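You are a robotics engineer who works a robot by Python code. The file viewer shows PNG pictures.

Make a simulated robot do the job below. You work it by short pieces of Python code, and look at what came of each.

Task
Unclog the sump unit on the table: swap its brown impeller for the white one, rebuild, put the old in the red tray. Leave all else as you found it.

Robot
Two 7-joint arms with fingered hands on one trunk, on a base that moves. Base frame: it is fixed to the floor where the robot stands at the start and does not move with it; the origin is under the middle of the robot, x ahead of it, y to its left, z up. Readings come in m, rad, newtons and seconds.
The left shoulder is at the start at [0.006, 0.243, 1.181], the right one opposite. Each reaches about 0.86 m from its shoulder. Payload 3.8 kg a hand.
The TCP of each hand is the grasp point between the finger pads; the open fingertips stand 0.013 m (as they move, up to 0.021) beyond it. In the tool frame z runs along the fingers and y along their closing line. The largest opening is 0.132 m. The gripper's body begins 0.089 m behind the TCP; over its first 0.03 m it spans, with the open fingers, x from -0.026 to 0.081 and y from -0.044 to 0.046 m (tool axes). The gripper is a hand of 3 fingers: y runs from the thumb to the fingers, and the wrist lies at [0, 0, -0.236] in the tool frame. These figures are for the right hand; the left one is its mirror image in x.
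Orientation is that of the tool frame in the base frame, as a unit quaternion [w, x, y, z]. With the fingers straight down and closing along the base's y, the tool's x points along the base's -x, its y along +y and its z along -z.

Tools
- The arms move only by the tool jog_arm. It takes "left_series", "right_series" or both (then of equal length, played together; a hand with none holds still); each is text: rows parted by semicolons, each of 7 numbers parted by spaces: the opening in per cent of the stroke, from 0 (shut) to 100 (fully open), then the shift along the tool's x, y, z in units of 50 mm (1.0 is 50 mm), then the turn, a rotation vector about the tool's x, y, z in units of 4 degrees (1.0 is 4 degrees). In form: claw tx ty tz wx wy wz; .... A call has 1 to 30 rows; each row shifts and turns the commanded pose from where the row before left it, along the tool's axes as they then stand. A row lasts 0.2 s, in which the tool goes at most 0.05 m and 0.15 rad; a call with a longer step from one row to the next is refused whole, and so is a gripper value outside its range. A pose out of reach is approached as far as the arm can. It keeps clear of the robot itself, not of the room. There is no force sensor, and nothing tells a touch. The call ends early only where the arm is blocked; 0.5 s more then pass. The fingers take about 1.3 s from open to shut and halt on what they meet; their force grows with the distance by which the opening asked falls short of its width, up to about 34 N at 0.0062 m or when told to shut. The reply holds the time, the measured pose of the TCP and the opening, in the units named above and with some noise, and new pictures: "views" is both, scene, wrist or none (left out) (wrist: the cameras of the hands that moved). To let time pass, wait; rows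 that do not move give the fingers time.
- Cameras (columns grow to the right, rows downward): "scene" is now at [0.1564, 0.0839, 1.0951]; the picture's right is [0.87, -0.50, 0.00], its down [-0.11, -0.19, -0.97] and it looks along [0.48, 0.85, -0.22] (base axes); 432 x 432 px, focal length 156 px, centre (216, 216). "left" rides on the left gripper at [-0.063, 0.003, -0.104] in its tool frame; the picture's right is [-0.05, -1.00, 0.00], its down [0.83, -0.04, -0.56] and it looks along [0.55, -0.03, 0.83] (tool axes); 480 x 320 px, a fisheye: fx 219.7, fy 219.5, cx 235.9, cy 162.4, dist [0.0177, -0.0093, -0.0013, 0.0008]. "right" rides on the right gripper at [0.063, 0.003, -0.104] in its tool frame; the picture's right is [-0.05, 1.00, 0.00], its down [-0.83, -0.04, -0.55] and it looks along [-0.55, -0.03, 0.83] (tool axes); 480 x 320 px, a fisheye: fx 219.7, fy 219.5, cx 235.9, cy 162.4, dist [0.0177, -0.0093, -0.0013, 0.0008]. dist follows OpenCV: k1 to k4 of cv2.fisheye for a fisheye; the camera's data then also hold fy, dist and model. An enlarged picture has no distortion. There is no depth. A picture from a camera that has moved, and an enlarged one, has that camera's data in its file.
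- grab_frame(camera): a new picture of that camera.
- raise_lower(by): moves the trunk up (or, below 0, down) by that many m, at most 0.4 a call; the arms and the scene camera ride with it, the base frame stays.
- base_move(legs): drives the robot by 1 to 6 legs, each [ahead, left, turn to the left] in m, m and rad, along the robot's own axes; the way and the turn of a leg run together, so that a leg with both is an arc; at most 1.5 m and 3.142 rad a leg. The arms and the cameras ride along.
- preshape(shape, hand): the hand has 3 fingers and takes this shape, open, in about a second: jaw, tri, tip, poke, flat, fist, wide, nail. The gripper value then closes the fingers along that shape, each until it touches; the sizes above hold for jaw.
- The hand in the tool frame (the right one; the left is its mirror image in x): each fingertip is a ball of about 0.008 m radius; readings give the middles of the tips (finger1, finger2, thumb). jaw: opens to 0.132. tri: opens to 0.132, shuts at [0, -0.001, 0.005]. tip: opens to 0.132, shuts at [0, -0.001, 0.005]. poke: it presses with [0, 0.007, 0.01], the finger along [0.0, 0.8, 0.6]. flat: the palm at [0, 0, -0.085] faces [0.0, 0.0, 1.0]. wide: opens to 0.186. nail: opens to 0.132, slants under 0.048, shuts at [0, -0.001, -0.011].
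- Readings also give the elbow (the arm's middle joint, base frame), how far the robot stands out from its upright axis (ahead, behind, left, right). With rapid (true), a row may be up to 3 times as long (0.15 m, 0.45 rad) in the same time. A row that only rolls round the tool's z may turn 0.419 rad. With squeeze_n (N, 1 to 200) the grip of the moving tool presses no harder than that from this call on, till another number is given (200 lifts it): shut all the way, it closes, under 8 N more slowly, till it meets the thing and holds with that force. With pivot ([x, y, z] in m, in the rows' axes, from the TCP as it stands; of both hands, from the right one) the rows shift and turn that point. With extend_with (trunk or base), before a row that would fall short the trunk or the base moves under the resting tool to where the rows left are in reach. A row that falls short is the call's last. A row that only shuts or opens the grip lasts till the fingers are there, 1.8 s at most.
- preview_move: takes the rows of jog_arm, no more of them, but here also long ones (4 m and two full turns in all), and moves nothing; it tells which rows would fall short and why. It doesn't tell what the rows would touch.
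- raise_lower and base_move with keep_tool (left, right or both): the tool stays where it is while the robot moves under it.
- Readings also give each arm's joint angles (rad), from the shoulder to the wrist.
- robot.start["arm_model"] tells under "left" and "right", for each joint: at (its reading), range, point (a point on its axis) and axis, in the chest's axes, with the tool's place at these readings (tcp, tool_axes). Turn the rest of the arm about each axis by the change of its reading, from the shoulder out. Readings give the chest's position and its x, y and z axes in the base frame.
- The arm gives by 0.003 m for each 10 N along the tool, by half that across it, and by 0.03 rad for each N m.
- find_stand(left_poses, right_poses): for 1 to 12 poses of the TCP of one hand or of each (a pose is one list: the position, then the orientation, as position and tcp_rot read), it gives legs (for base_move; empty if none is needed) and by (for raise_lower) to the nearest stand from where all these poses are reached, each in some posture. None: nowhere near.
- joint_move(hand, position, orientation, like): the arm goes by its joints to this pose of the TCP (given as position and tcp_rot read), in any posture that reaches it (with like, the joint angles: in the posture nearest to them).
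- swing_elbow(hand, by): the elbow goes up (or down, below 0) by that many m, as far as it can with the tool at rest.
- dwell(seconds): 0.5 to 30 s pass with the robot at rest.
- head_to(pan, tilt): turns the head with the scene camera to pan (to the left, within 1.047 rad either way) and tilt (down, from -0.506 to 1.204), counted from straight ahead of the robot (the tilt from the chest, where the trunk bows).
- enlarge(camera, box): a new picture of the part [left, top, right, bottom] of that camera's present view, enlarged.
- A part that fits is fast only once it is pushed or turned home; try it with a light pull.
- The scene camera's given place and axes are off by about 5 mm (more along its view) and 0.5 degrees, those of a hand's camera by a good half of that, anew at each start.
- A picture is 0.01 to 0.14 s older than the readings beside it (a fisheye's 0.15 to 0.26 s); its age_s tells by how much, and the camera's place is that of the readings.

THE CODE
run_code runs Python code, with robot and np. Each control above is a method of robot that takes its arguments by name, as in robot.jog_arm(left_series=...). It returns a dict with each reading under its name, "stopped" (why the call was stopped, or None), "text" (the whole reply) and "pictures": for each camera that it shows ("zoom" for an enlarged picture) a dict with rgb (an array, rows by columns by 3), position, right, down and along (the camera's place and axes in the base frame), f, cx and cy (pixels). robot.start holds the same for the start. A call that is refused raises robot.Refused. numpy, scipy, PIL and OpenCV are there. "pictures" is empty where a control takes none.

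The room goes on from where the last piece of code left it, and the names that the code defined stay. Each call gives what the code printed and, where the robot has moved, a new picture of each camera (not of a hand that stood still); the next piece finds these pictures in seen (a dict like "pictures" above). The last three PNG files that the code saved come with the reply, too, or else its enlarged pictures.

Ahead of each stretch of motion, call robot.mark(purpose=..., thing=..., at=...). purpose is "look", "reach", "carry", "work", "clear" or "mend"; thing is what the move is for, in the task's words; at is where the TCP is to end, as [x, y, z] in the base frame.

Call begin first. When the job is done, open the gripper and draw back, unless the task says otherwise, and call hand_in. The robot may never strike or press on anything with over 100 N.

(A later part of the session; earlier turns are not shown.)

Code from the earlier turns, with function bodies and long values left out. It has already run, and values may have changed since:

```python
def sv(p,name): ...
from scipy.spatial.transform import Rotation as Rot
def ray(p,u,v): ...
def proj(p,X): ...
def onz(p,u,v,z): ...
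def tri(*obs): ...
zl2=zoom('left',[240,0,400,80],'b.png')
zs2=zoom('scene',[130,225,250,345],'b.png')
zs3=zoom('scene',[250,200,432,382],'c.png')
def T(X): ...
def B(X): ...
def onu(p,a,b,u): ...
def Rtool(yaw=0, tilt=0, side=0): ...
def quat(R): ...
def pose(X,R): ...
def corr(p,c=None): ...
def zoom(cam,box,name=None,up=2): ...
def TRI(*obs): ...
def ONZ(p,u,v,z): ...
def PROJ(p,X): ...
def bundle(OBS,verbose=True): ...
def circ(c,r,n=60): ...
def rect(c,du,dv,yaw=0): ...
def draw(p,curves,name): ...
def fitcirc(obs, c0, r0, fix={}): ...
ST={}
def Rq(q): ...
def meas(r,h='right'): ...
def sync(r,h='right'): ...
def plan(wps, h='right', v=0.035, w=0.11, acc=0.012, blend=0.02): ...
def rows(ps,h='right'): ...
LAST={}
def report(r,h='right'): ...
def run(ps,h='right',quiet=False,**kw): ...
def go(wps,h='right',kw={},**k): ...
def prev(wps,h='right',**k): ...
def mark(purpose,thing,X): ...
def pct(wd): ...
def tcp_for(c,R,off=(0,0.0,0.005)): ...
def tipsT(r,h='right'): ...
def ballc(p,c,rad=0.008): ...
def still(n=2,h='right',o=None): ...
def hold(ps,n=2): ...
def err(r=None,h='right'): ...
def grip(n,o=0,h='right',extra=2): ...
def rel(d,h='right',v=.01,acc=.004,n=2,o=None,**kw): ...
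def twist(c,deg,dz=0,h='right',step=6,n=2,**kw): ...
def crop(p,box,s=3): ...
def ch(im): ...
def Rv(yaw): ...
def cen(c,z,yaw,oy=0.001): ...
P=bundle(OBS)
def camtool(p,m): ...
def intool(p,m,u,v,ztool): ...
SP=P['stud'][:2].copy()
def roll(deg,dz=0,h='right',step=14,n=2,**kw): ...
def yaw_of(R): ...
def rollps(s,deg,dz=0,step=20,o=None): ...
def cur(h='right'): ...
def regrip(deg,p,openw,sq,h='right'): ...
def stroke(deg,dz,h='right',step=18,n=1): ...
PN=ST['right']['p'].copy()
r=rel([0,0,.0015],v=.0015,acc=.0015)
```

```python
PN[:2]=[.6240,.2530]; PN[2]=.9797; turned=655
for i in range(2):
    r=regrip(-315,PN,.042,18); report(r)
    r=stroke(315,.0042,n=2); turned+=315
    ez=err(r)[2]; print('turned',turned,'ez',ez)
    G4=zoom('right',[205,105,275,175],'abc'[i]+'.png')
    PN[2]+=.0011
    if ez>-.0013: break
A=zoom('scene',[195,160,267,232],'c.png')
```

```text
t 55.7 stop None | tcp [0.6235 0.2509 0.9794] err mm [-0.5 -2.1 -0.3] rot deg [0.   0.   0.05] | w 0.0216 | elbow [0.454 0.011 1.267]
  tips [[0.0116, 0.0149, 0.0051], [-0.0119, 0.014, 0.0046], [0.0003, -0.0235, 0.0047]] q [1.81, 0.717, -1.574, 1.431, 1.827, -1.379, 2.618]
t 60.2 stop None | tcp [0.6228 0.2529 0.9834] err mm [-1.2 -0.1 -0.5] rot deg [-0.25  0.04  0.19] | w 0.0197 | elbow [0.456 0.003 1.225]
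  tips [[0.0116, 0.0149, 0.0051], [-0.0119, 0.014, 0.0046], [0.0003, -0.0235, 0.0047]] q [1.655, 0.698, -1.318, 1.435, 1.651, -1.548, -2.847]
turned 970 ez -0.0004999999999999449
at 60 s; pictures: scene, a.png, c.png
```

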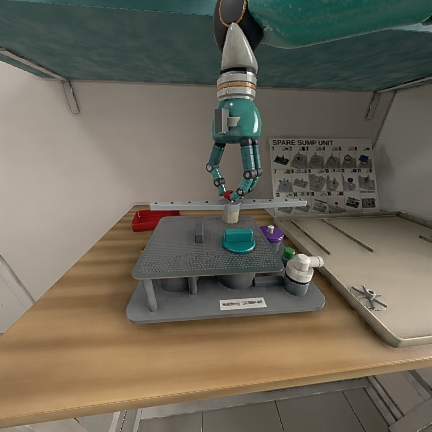

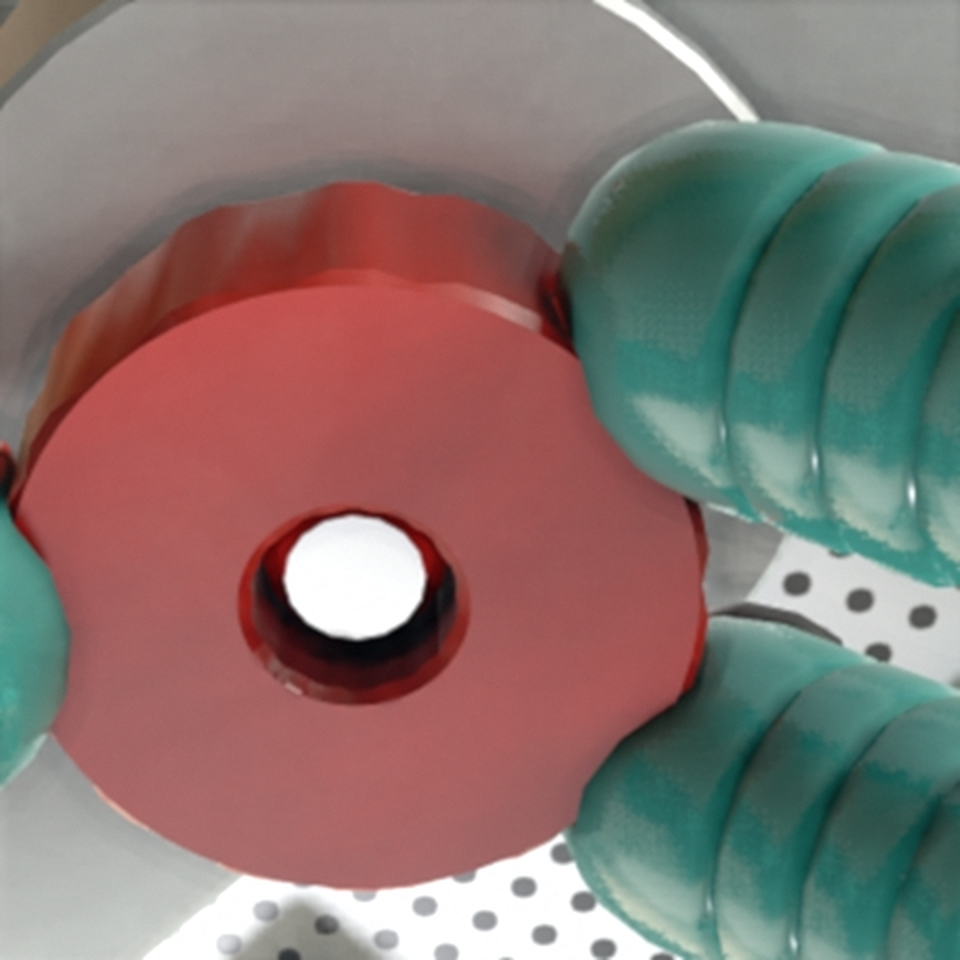

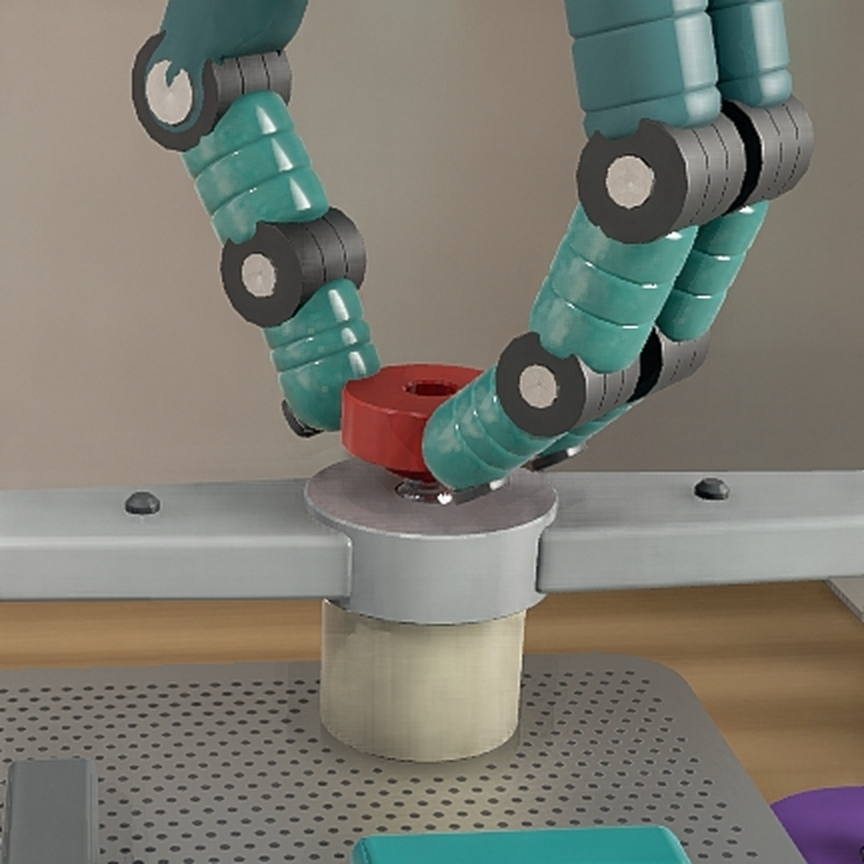

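```python
r=rel([0,0,.0025],v=.0015,acc=.0015)
G4=zoom('right',[205,105,275,175],'b.png');A=zoom('scene',[195,160,267,232],'c.png')
```

```text
t 61.1 stop None | tcp [0.6227 0.2528 0.9839] err mm [-1.3 -0.2 -2.5] rot deg [-0.25  0.04  0.19] | w 0.0195 | elbow [0.456 0.003 1.225]
  tips [[0.0116, 0.0149, 0.0051], [-0.0119, 0.014, 0.0046], [0.0003, -0.0235, 0.0047]] q [1.656, 0.698, -1.316, 1.436, 1.653, -1.55, -2.845]
at 61 s; pictures: scene, b.png, c.png
```

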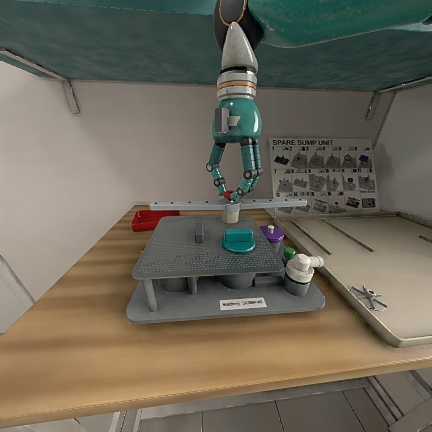

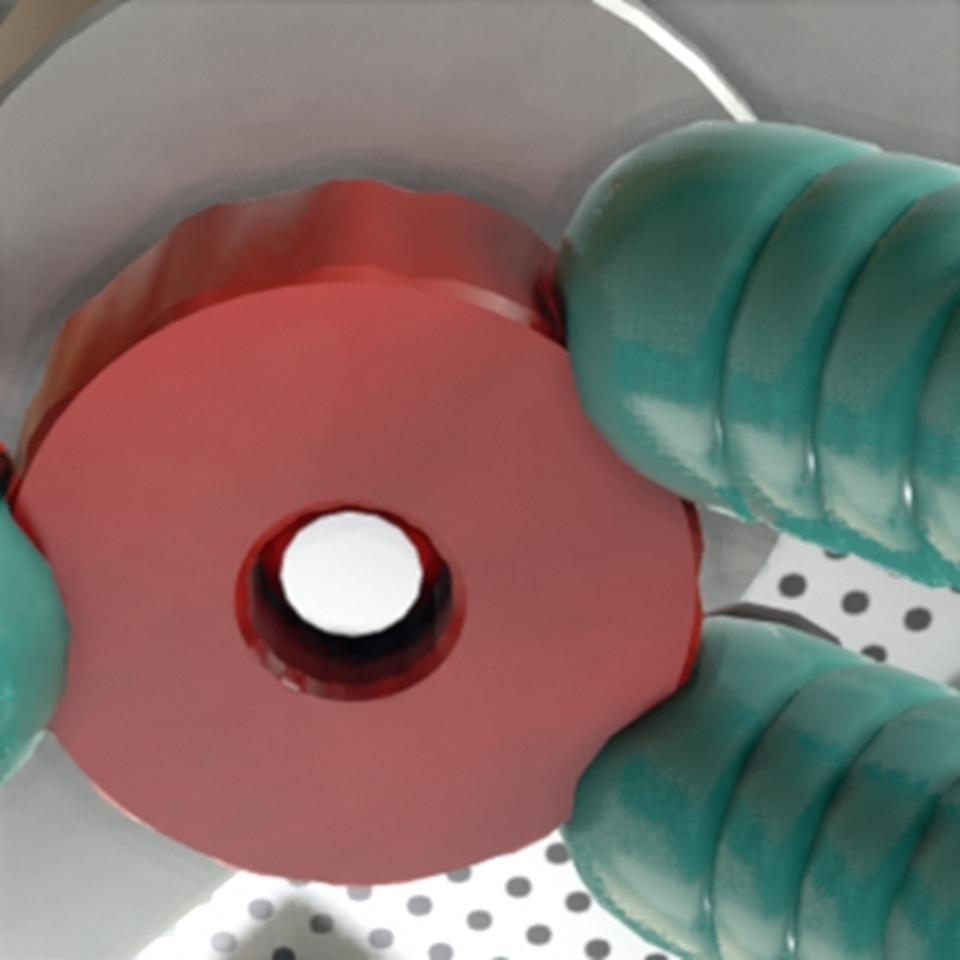

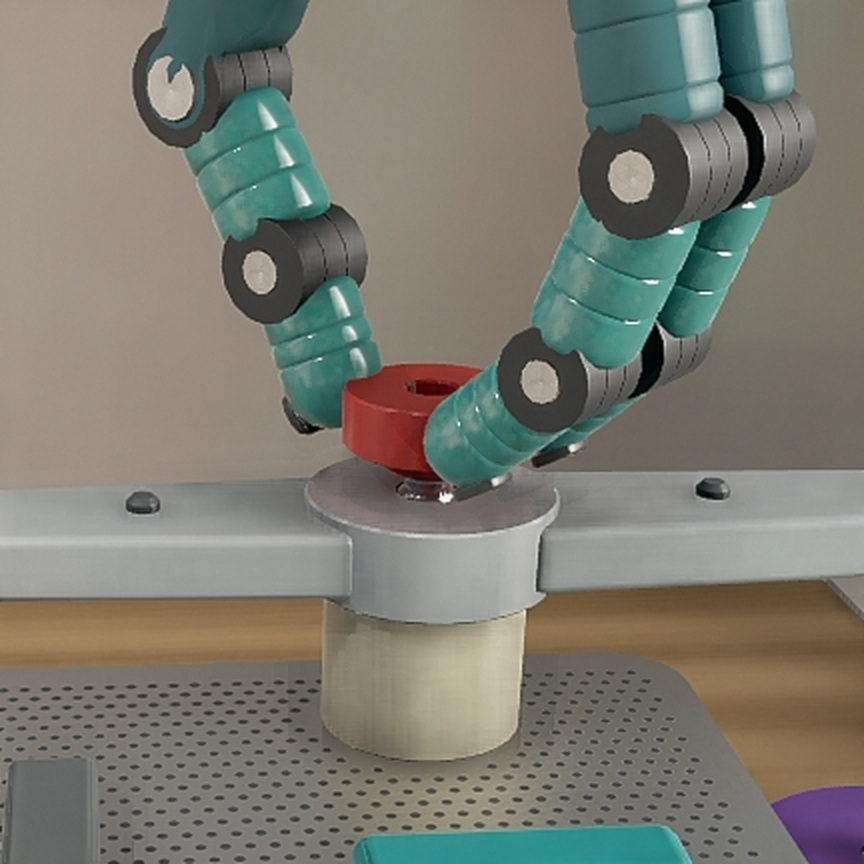

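```python
def strokeT(deg,d,h='right',step=18,n=1):
    s=cur(h); ps=rollps(s,deg,0,step); N=len(ps)
    ps=[(p+np.array(d)*(i+1)/N,R,o) for i,(p,R,o) in enumerate(ps)]
    return run(hold(ps,n),h,rapid=True,quiet=True)
def pulltest(d=.0028,h='right'):
    z0=meas(LAST['r'],h)[0][2]; r=rel([0,0,d],h,v=.002,acc=.002,n=1,quiet=True); dz=meas(r,h)[0][2]-z0
    print('pull',d,'followed',round(dz,4),'w',r[h+'_width']); return dz
zN=.9805
for i in range(3):
    r=regrip(-315,[.6240,.2545,zN],.042,18); report(r)
    r=strokeT(315,[.0005,-.0018,.0014]); turned+=315; zN+=.0011
    dz=pulltest(); print('turned',turned)
    G4=zoom('right',[205,105,275,175],'abc'[i]+'.png')
    if dz>.0013: break
```

```text
t 67.7 stop None | tcp [0.6243 0.2518 0.9811] err mm [ 0.3 -2.7  0.6] rot deg [ 0.02  0.11 -0.17] | w 0.021 | elbow [0.455 0.01  1.263]
  tips [[0.012, 0.0173, 0.0058], [-0.0119, 0.0154, 0.0048], [0.0001, -0.022, 0.0045]] q [1.801, 0.719, -1.546, 1.435, 1.813, -1.395, 2.628]
pull 0.0028 followed 0.0012 w 0.0201
turned 1285
t 79.5 stop None | tcp [0.6238 0.2521 0.9816] err mm [-0.2 -2.4  0. ] rot deg [0.16 0.2  0.05] | w 0.0232 | elbow [0.454 0.012 1.264]
  tips [[0.0115, 0.0167, 0.0052], [-0.0122, 0.0177, 0.0055], [-0.0003, -0.0217, 0.0034]] q [1.803, 0.714, -1.557, 1.424, 1.824, -1.391, 2.618]
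pull 0.0028 followed 0.0042 w 0.0211
turned 1600
at 85 s; pictures: scene, right, a.png, b.png
```

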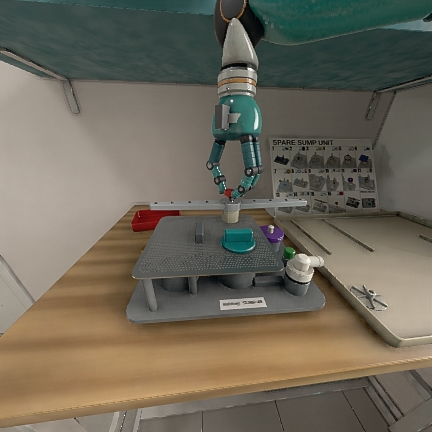

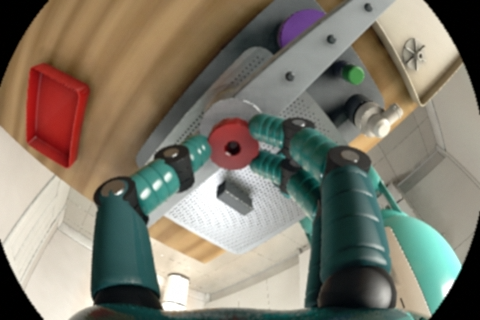

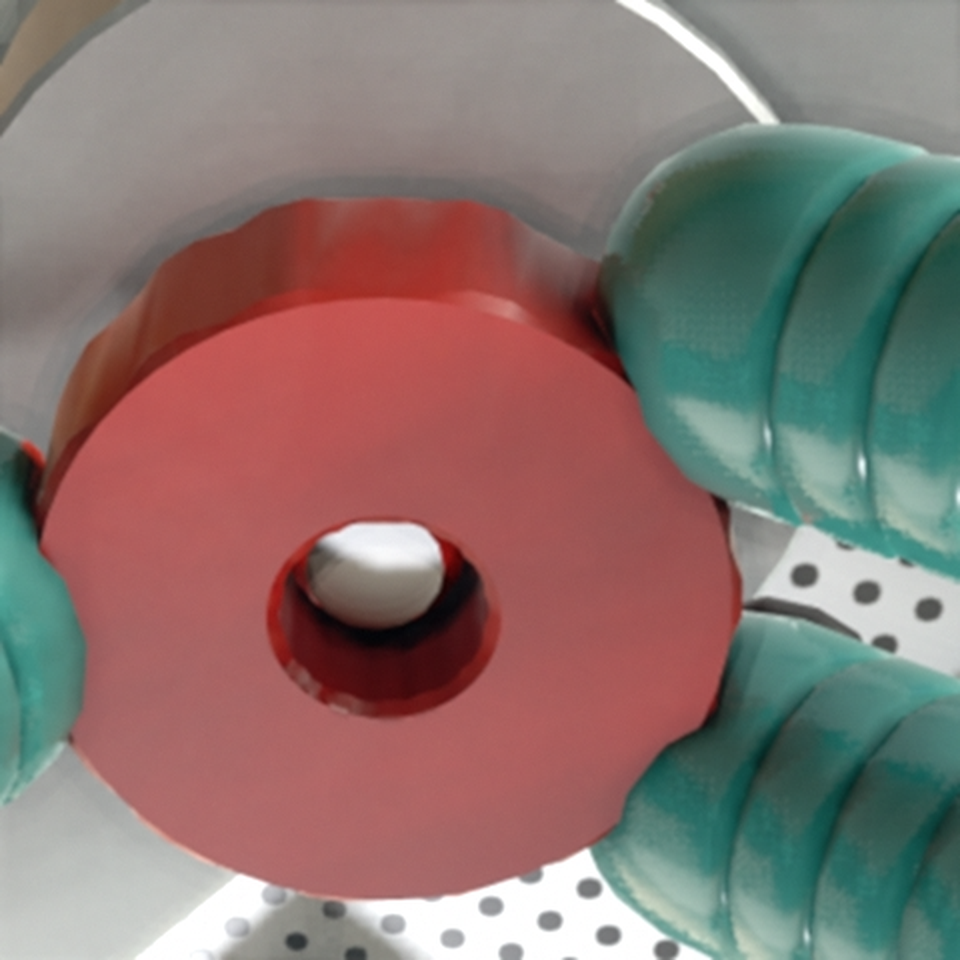

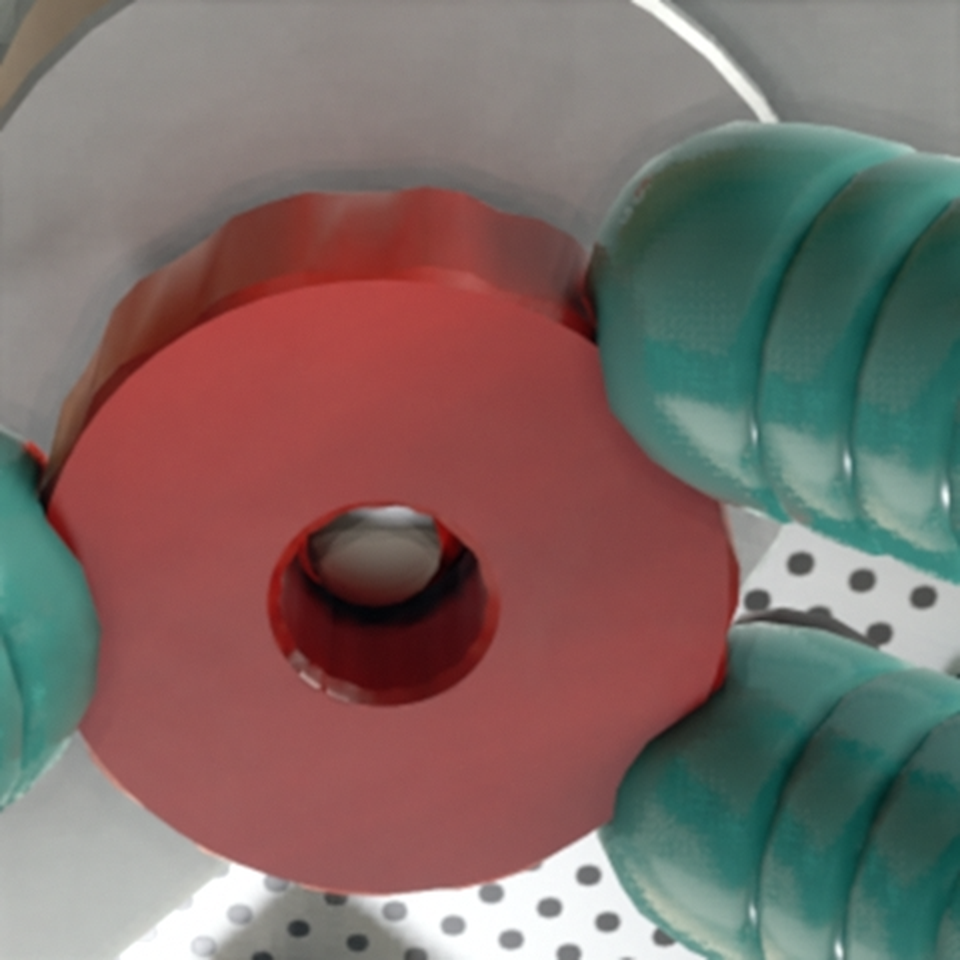

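```python
report(LAST['r'])
A=zoom('scene',[195,160,267,232],'a.png')
dz=pulltest(.0022); report(LAST['r'])
G4=zoom('right',[205,105,275,175],'b.png');A=zoom('scene',[195,160,267,232],'c.png')
```

```text
t 84.7 stop None | tcp [0.623  0.252  0.9874] err mm [-1.5 -0.7  1.6] rot deg [0.04 0.25 0.08] | w 0.0211 | elbow [0.458 0.004 1.225]
  tips [[0.0126, 0.0157, 0.0051], [-0.0124, 0.0163, 0.0037], [-0.0001, -0.0209, 0.0036]] q [1.662, 0.702, -1.312, 1.429, 1.66, -1.553, -2.852]
pull 0.0022 followed 0.0011 w 0.0214
t 85.4 stop None | tcp [0.6233 0.2521 0.9885] err mm [-1.2 -0.6  0.5] rot deg [0.04 0.25 0.08] | w 0.0214 | elbow [0.455 0.002 1.226]
  tips [[0.0126, 0.0157, 0.0051], [-0.0117, 0.0166, 0.0055], [-0.0001, -0.0209, 0.0036]] q [1.665, 0.702, -1.309, 1.429, 1.663, -1.557, -2.854]
at 85 s; pictures: scene, a.png, b.png, c.png
```

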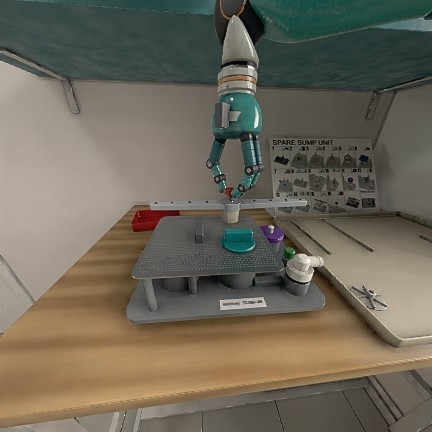

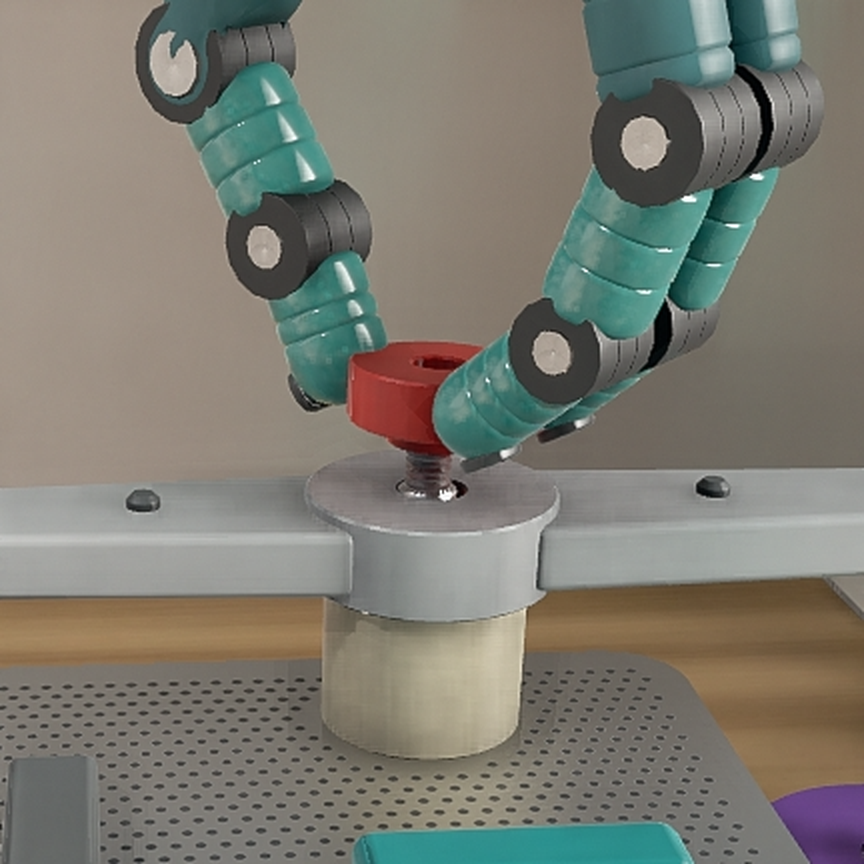

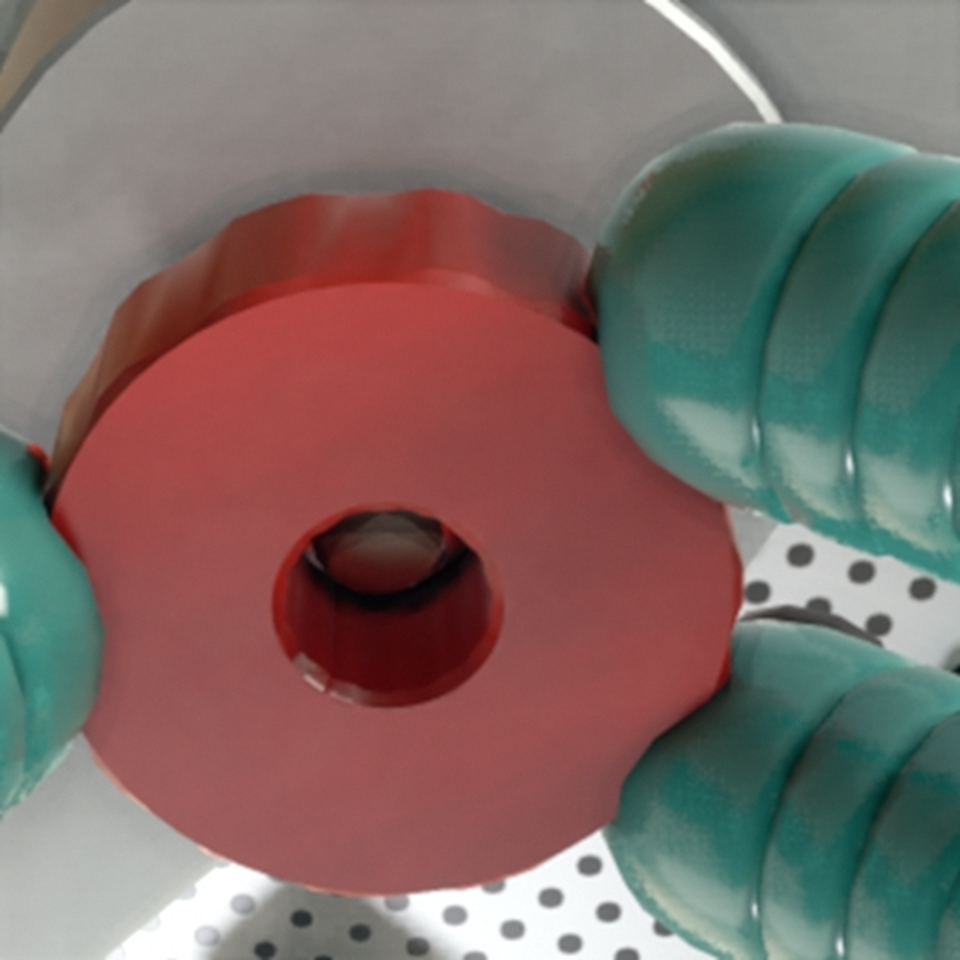

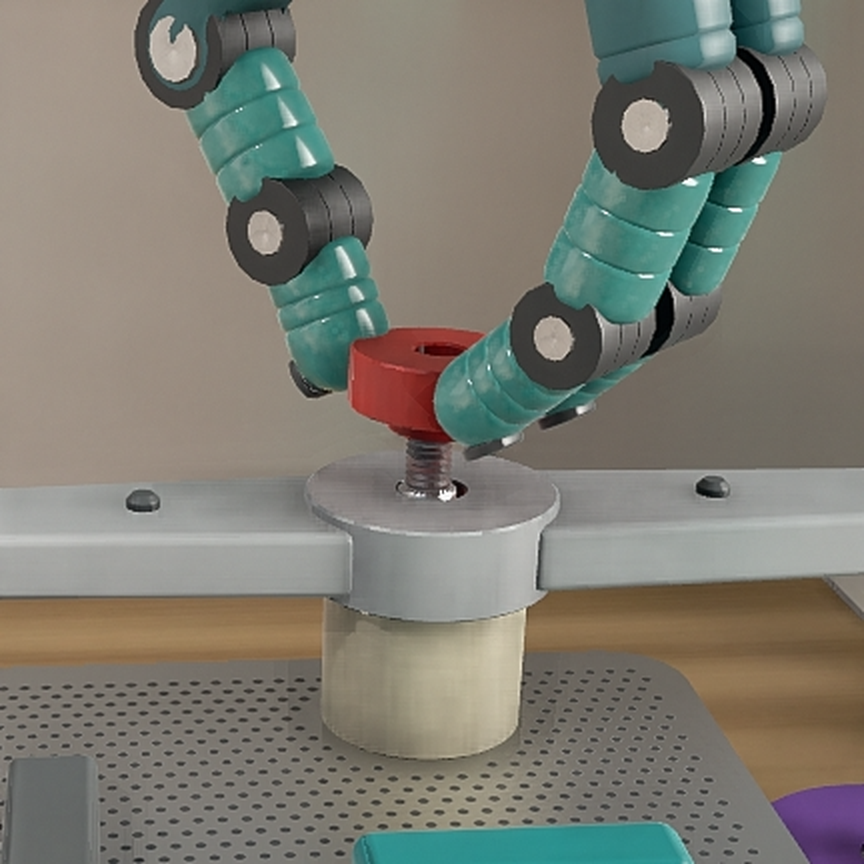

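```python
REF={}; REF['nut']=G4
p=ST['right']['p']; QN=np.array([.535,-.035])
mark('carry','red nut',[*QN,.84])
r=rel([0,0,.012],v=.005,acc=.003,n=0,quiet=True)
wp=[([.60,.225,1.003],Rv(115),None),([.55,.07,.985],Rv(55),None),([*QN,.92],Rv(0),None),([*QN,.862],Rv(0),None)]
ps=plan(wp,v=.04,w=.145,blend=.04); print(len(ps),robot.preview_move(right_series=rows(ps))['text'])
r=run(hold(ps,2))
robot.head_to(pan=-0.6,tilt=0.5)
H6=zoom('right',[100,20,380,300],'a.png'); A6=zoom('scene',[200,130,400,330],'b.png')
```

```text
21 every row is in reach
right fingertips at the last pose, as now bent (base frame): [[0.484, 0.197, 0.859], [0.507, 0.205, 0.859], [0.511, 0.167, 0.86]]
t 91.5 stop None | tcp [ 0.5334 -0.0391  0.8635] err mm [-1.6 -4.1  1.5] rot deg [-0.47 -0.02  0.07] | w 0.0215 | elbow [ 0.307 -0.196  1.21 ]
  tips [[0.0116, 0.0171, 0.0055], [-0.0117, 0.0166, 0.0055], [-0.0001, -0.0209, 0.0036]] q [1.269, 1.429, -1.431, 1.859, 1.553, -1.192, -0.855]
at 93 s; pictures: scene, right, a.png, b.png
```

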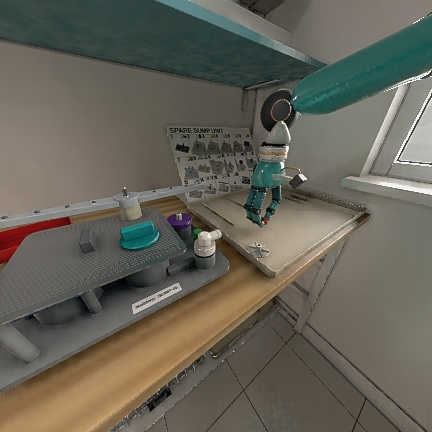

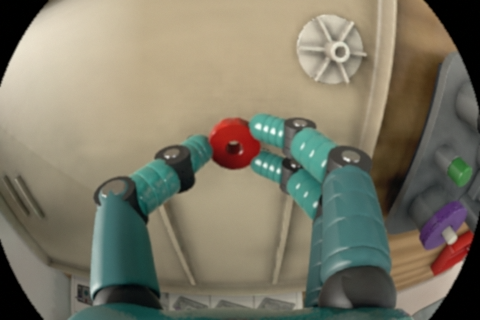

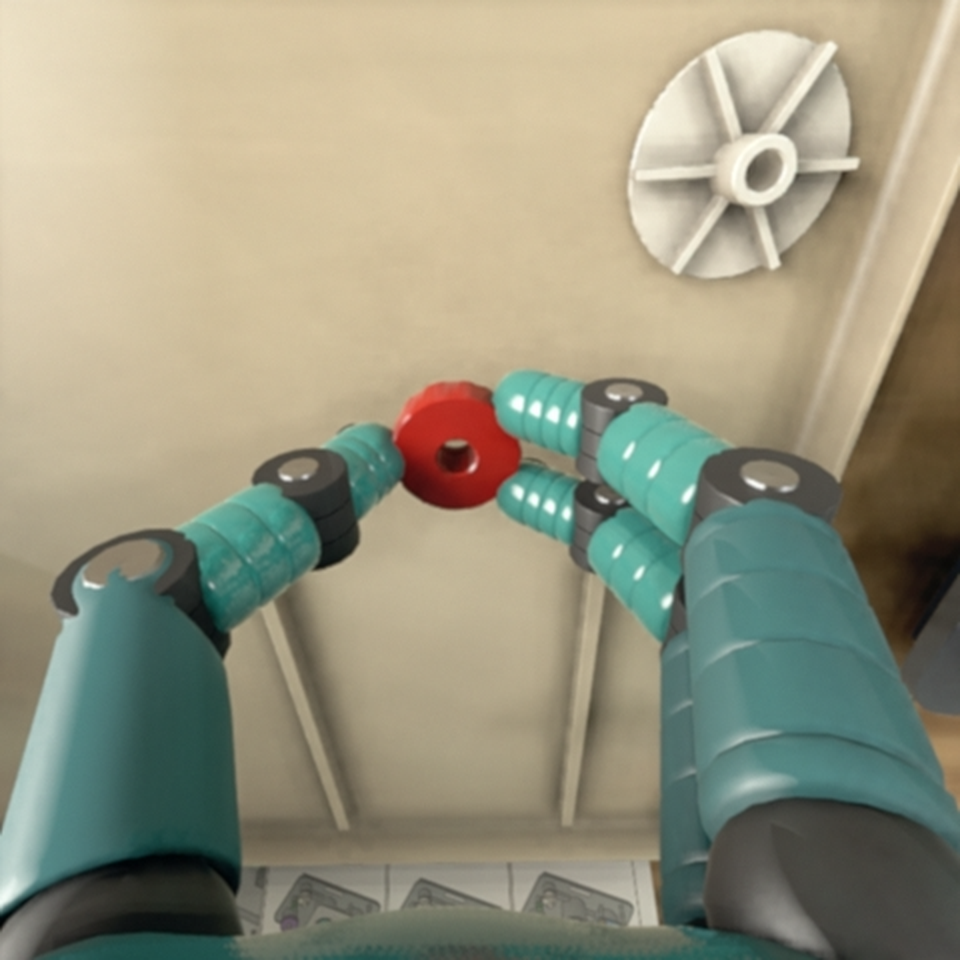

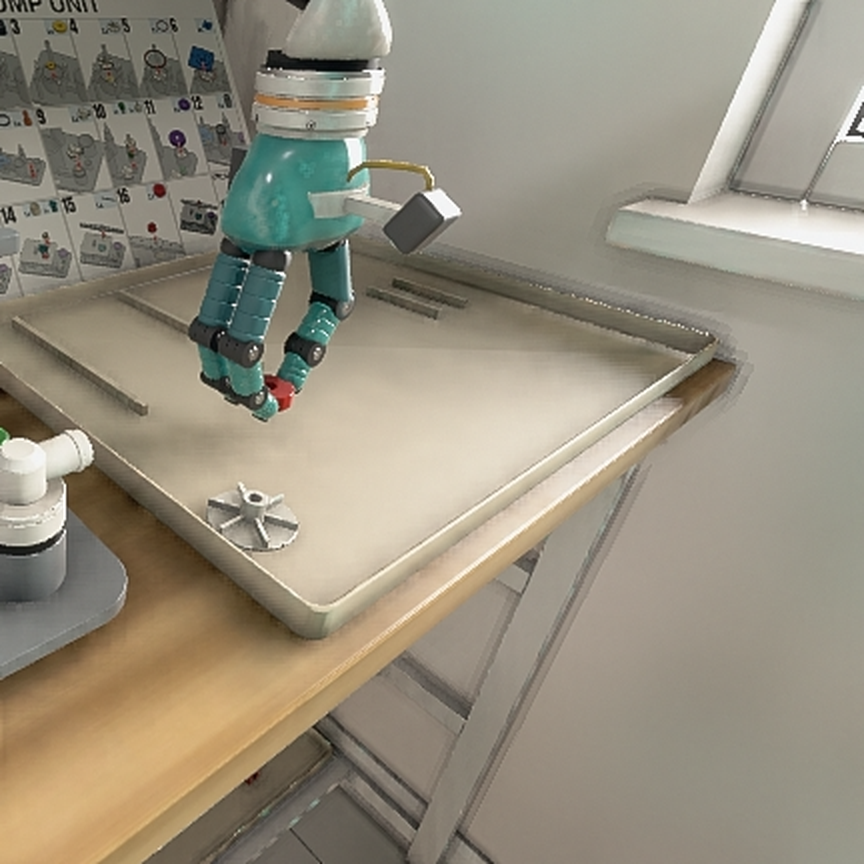

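```python
H7=zoom('right',[290,5,380,95],'a.png'); A7=zoom('scene',[224,214,296,286],'b.png')
print('hub',TRI((H6,765,169),(zs2,276,453),(zl2,581,422),(A6,255,497)))
print('disc',fitcirc([(H6,[(629,195),(700,276),(770,31),(851,115),(660,102),(812,228)]),(zs2,[(196,510),(260,554),(360,480),(330,533)]),(zl2,[(478,470),(525,522),(575,331),(636,400)])],[.48,.028,.826],.025))
print('rib far ends',TRI((H6,568,823),(zs2,428,81),(A6,15,319)),TRI((H6,343,827),(zs2,638,75),(A6,120,291)))
print('rib near end top/bottom',TRI((zs2,393,261),(A6,145,405)),TRI((zs2,392,276),(A6,145,415)))
print('tray corner',TRI((zs2,62,662),(zl2,470,698),(A6,322,608)),TRI((zs3,688,480),(A6,720,340)))
```

```text
hub (array([0.481 , 0.0284, 0.8396]), [0.0004, 0.0005, 0.0004, 0.0005])
disc (array([0.4811, 0.0286, 0.8261, 0.0239]), 3.0)
rib far ends (array([0.77  , 0.0057, 0.83  ]), [0.0015, 0.0008, 0.0007]) (array([ 0.772 , -0.1113,  0.8287]), [0.0013, 0.0008, 0.0005])
rib near end top/bottom (array([0.597 , 0.0058, 0.8294]), [0.0006, 0.0006]) (array([0.5958, 0.0065, 0.8228]), [0.0002, 0.0002])
tray corner (array([0.4129, 0.0644, 0.8413]), [0.0001, 0.0005, 0.0005]) (array([ 0.4081, -0.4218,  0.839 ]), [0.0007, 0.0007])
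at 93 s; pictures: a.png, b.png
```

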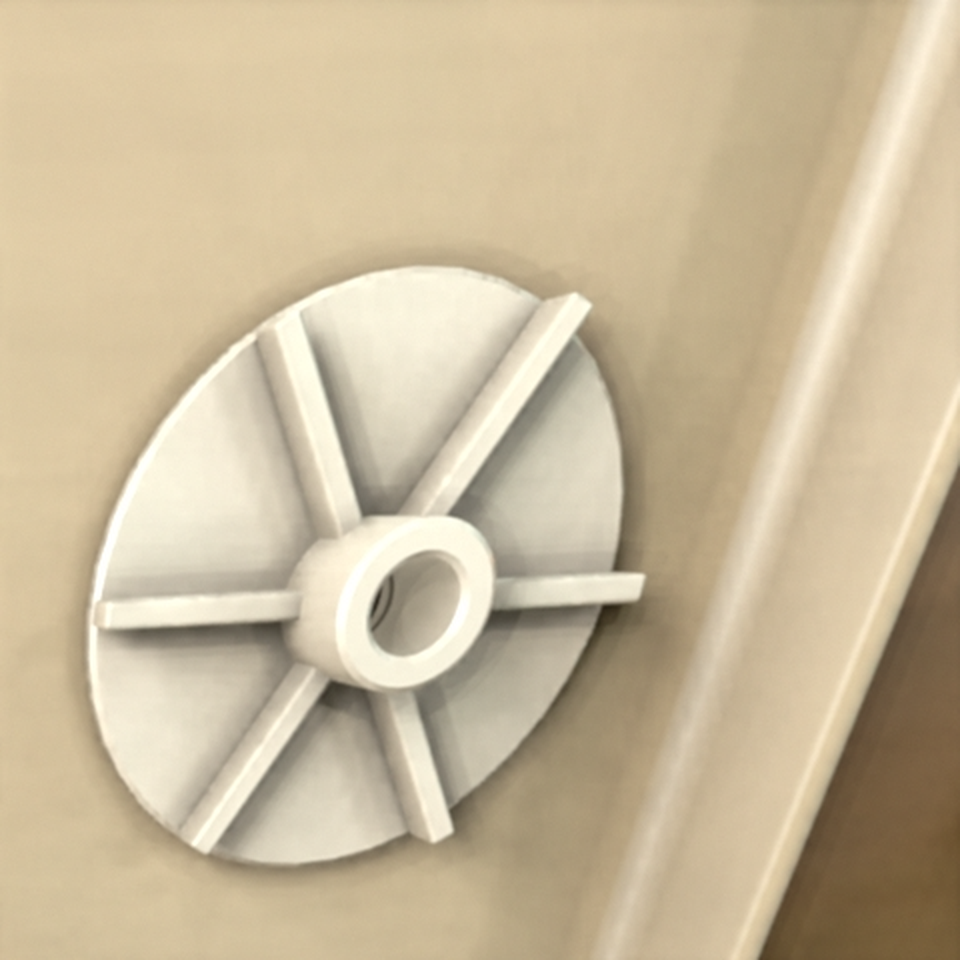

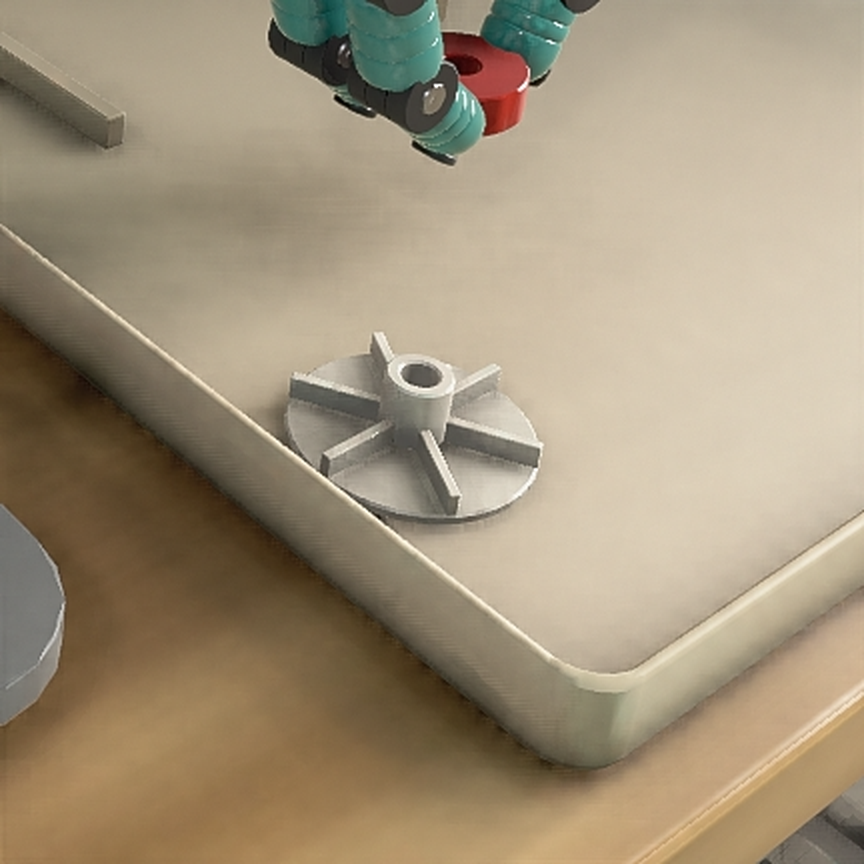

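```python
r=run(hold(plan([([*QN,.8385],None,None)],v=.01,acc=.005),1))
PARK={'nut':dict(cmd=cur(),m=meas(r))}
zoom('right',[205,105,275,175],'a.png')
mark('clear','red nut',[*QN,.87])
s=cur(); r=run([(s[0],s[1],pct(.034)),(s[0],s[1],pct(.044)),(s[0],s[1],pct(.044))])
zoom('right',[150,80,320,250],'b.png');A7=zoom('scene',[224,185,296,257],'c.png')
```

```text
t 94.1 stop None | tcp [ 0.5349 -0.0361  0.8403] err mm [-0.1 -1.1  1.8] rot deg [-0.47 -0.02  0.07] | w 0.0214 | elbow [ 0.31  -0.195  1.2  ]
  tips [[0.0109, 0.0156, 0.0053], [-0.0117, 0.0166, 0.0055], [-0.0001, -0.0209, 0.0036]] q [1.23, 1.398, -1.443, 1.834, 1.518, -1.155, -0.848]
t 96.1 stop None | tcp [ 0.5348 -0.0363  0.8403] err mm [-0.2 -1.3  1.8] rot deg [-0.47 -0.02  0.07] | w 0.0426 | elbow [ 0.31  -0.195  1.2  ]
  tips [[0.0121, 0.0301, 0.0055], [-0.0119, 0.0303, 0.0052], [-0.0002, -0.0308, 0.0036]] q [1.23, 1.398, -1.443, 1.834, 1.518, -1.155, -0.848]
at 96 s; pictures: scene, right, a.png, b.png, c.png
```

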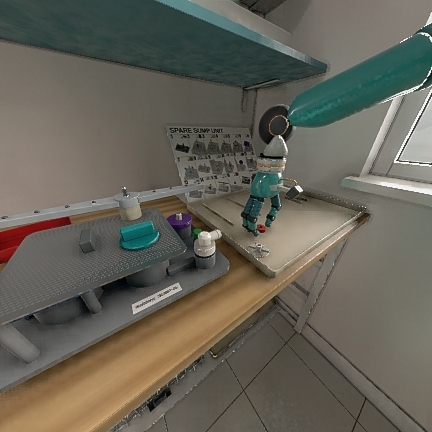

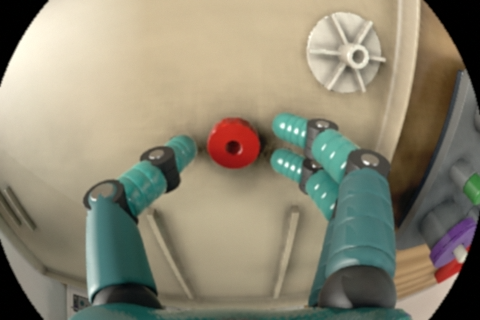

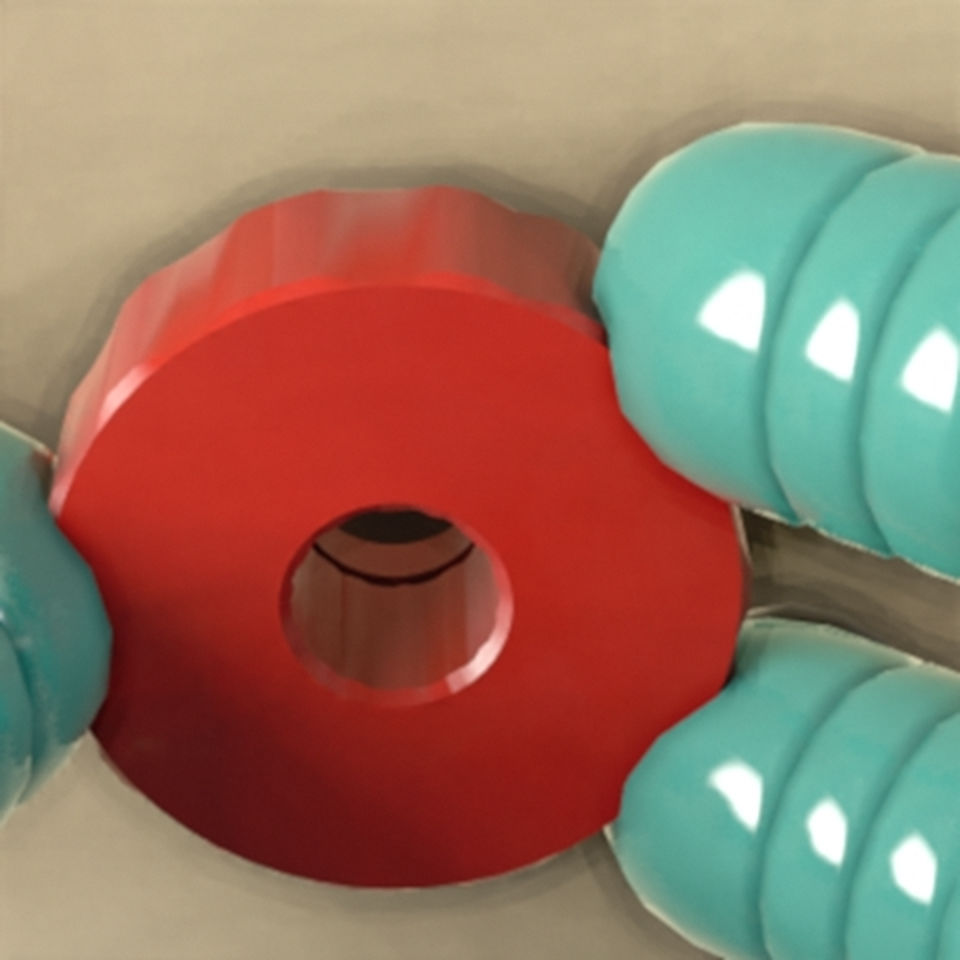

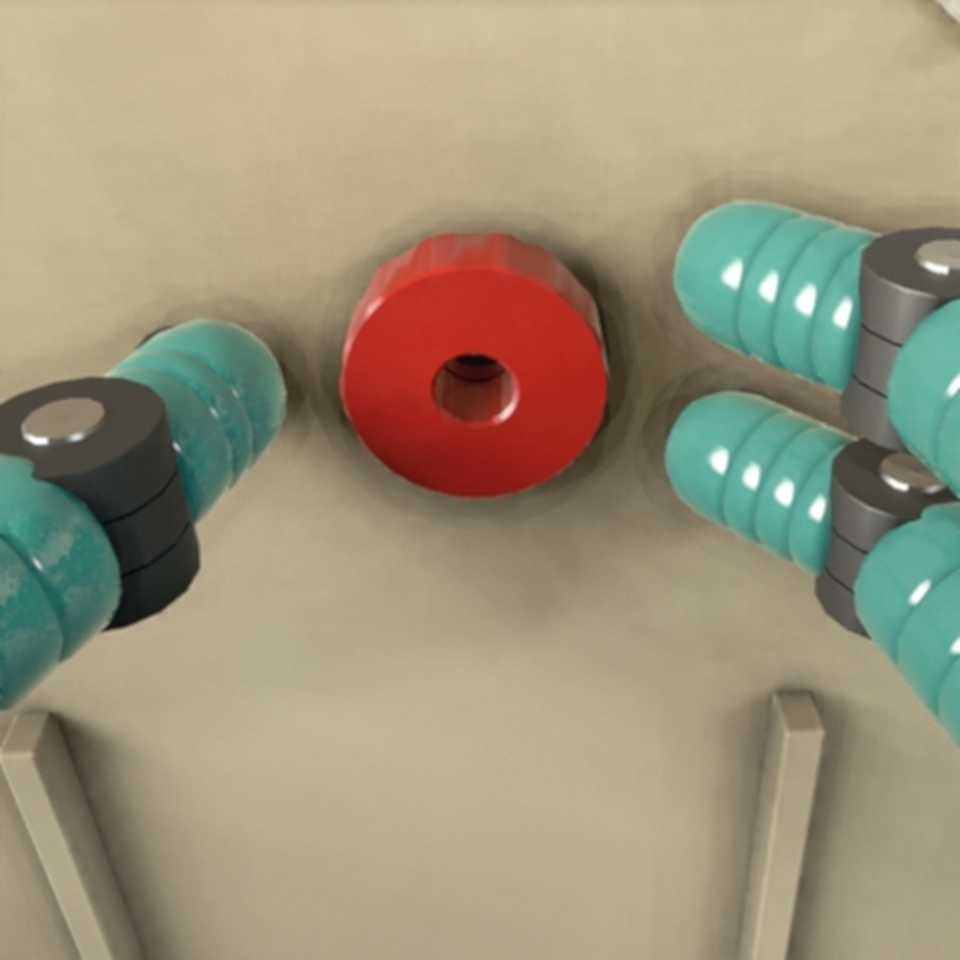

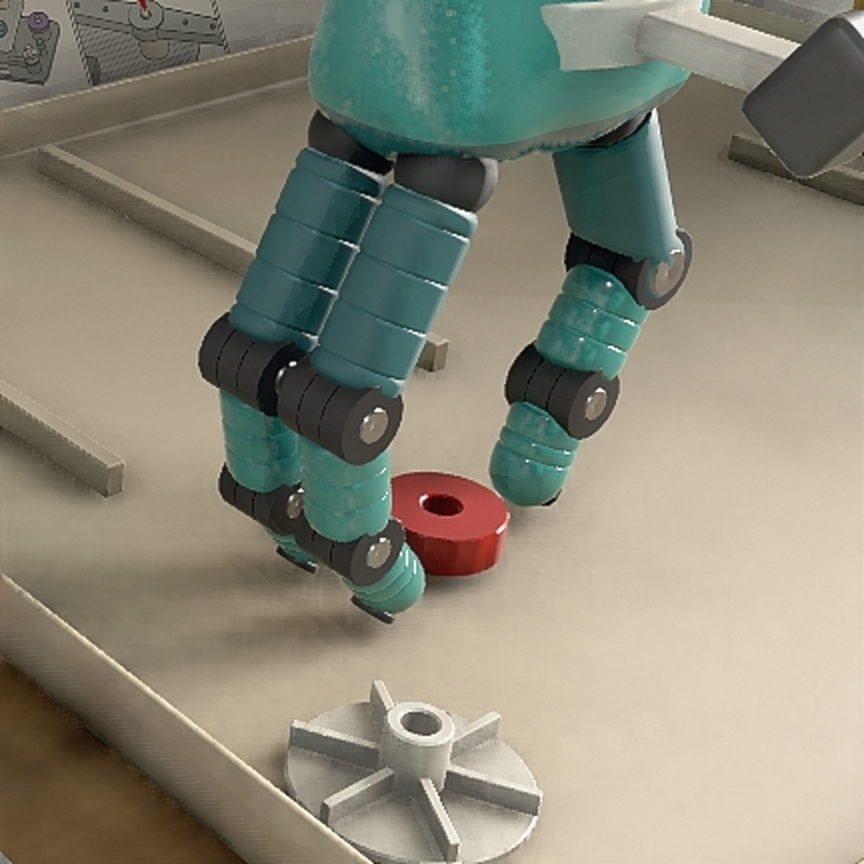

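```python
PARK['nut']['pic']=zoom('right',[150,80,320,250])
YA=-91.7
mark('reach','spray arm',[*SP,.958])
wp=[([*QN,.90],Rv(-5),pct(.05)),([.555,.075,.998],Rv(-45),pct(.064)),([SP[0]-.003,SP[1]-.012,1.0],Rv(YA+3),None),(cen(SP,.97,YA),Rv(YA),None)]
ps=plan(wp,v=.04,w=.145,blend=.035); print(len(ps),robot.preview_move(right_series=rows(ps))['text'])
r=run(hold(ps,2))
robot.head_to(pan=-0.1,tilt=0.45)
H8=zoom('right',[150,60,320,230],'a.png'); A8=zoom('scene',[195,160,267,232],'b.png')
print(PROJ(H8,P['stud']))
```

```text
16 every row is in reach
right fingertips at the last pose, as now bent (base frame): [[0.488, 0.507, 0.971], [0.497, 0.485, 0.972], [0.437, 0.473, 0.973]]
t 99.8 stop None | tcp [0.6233 0.25   0.9772] err mm [-0.3 -2.5  2.2] rot deg [-0.16  0.04 -0.17] | w 0.0631 | elbow [0.453 0.007 1.239]
  tips [[0.0125, 0.0389, 0.0051], [-0.0126, 0.0401, 0.005], [0.0001, -0.0409, 0.0039]] q [1.716, 0.709, -1.431, 1.431, 1.723, -1.471, 1.098]
[[480.001  511.8171]]
at 101 s; pictures: scene, right, a.png, b.png
```

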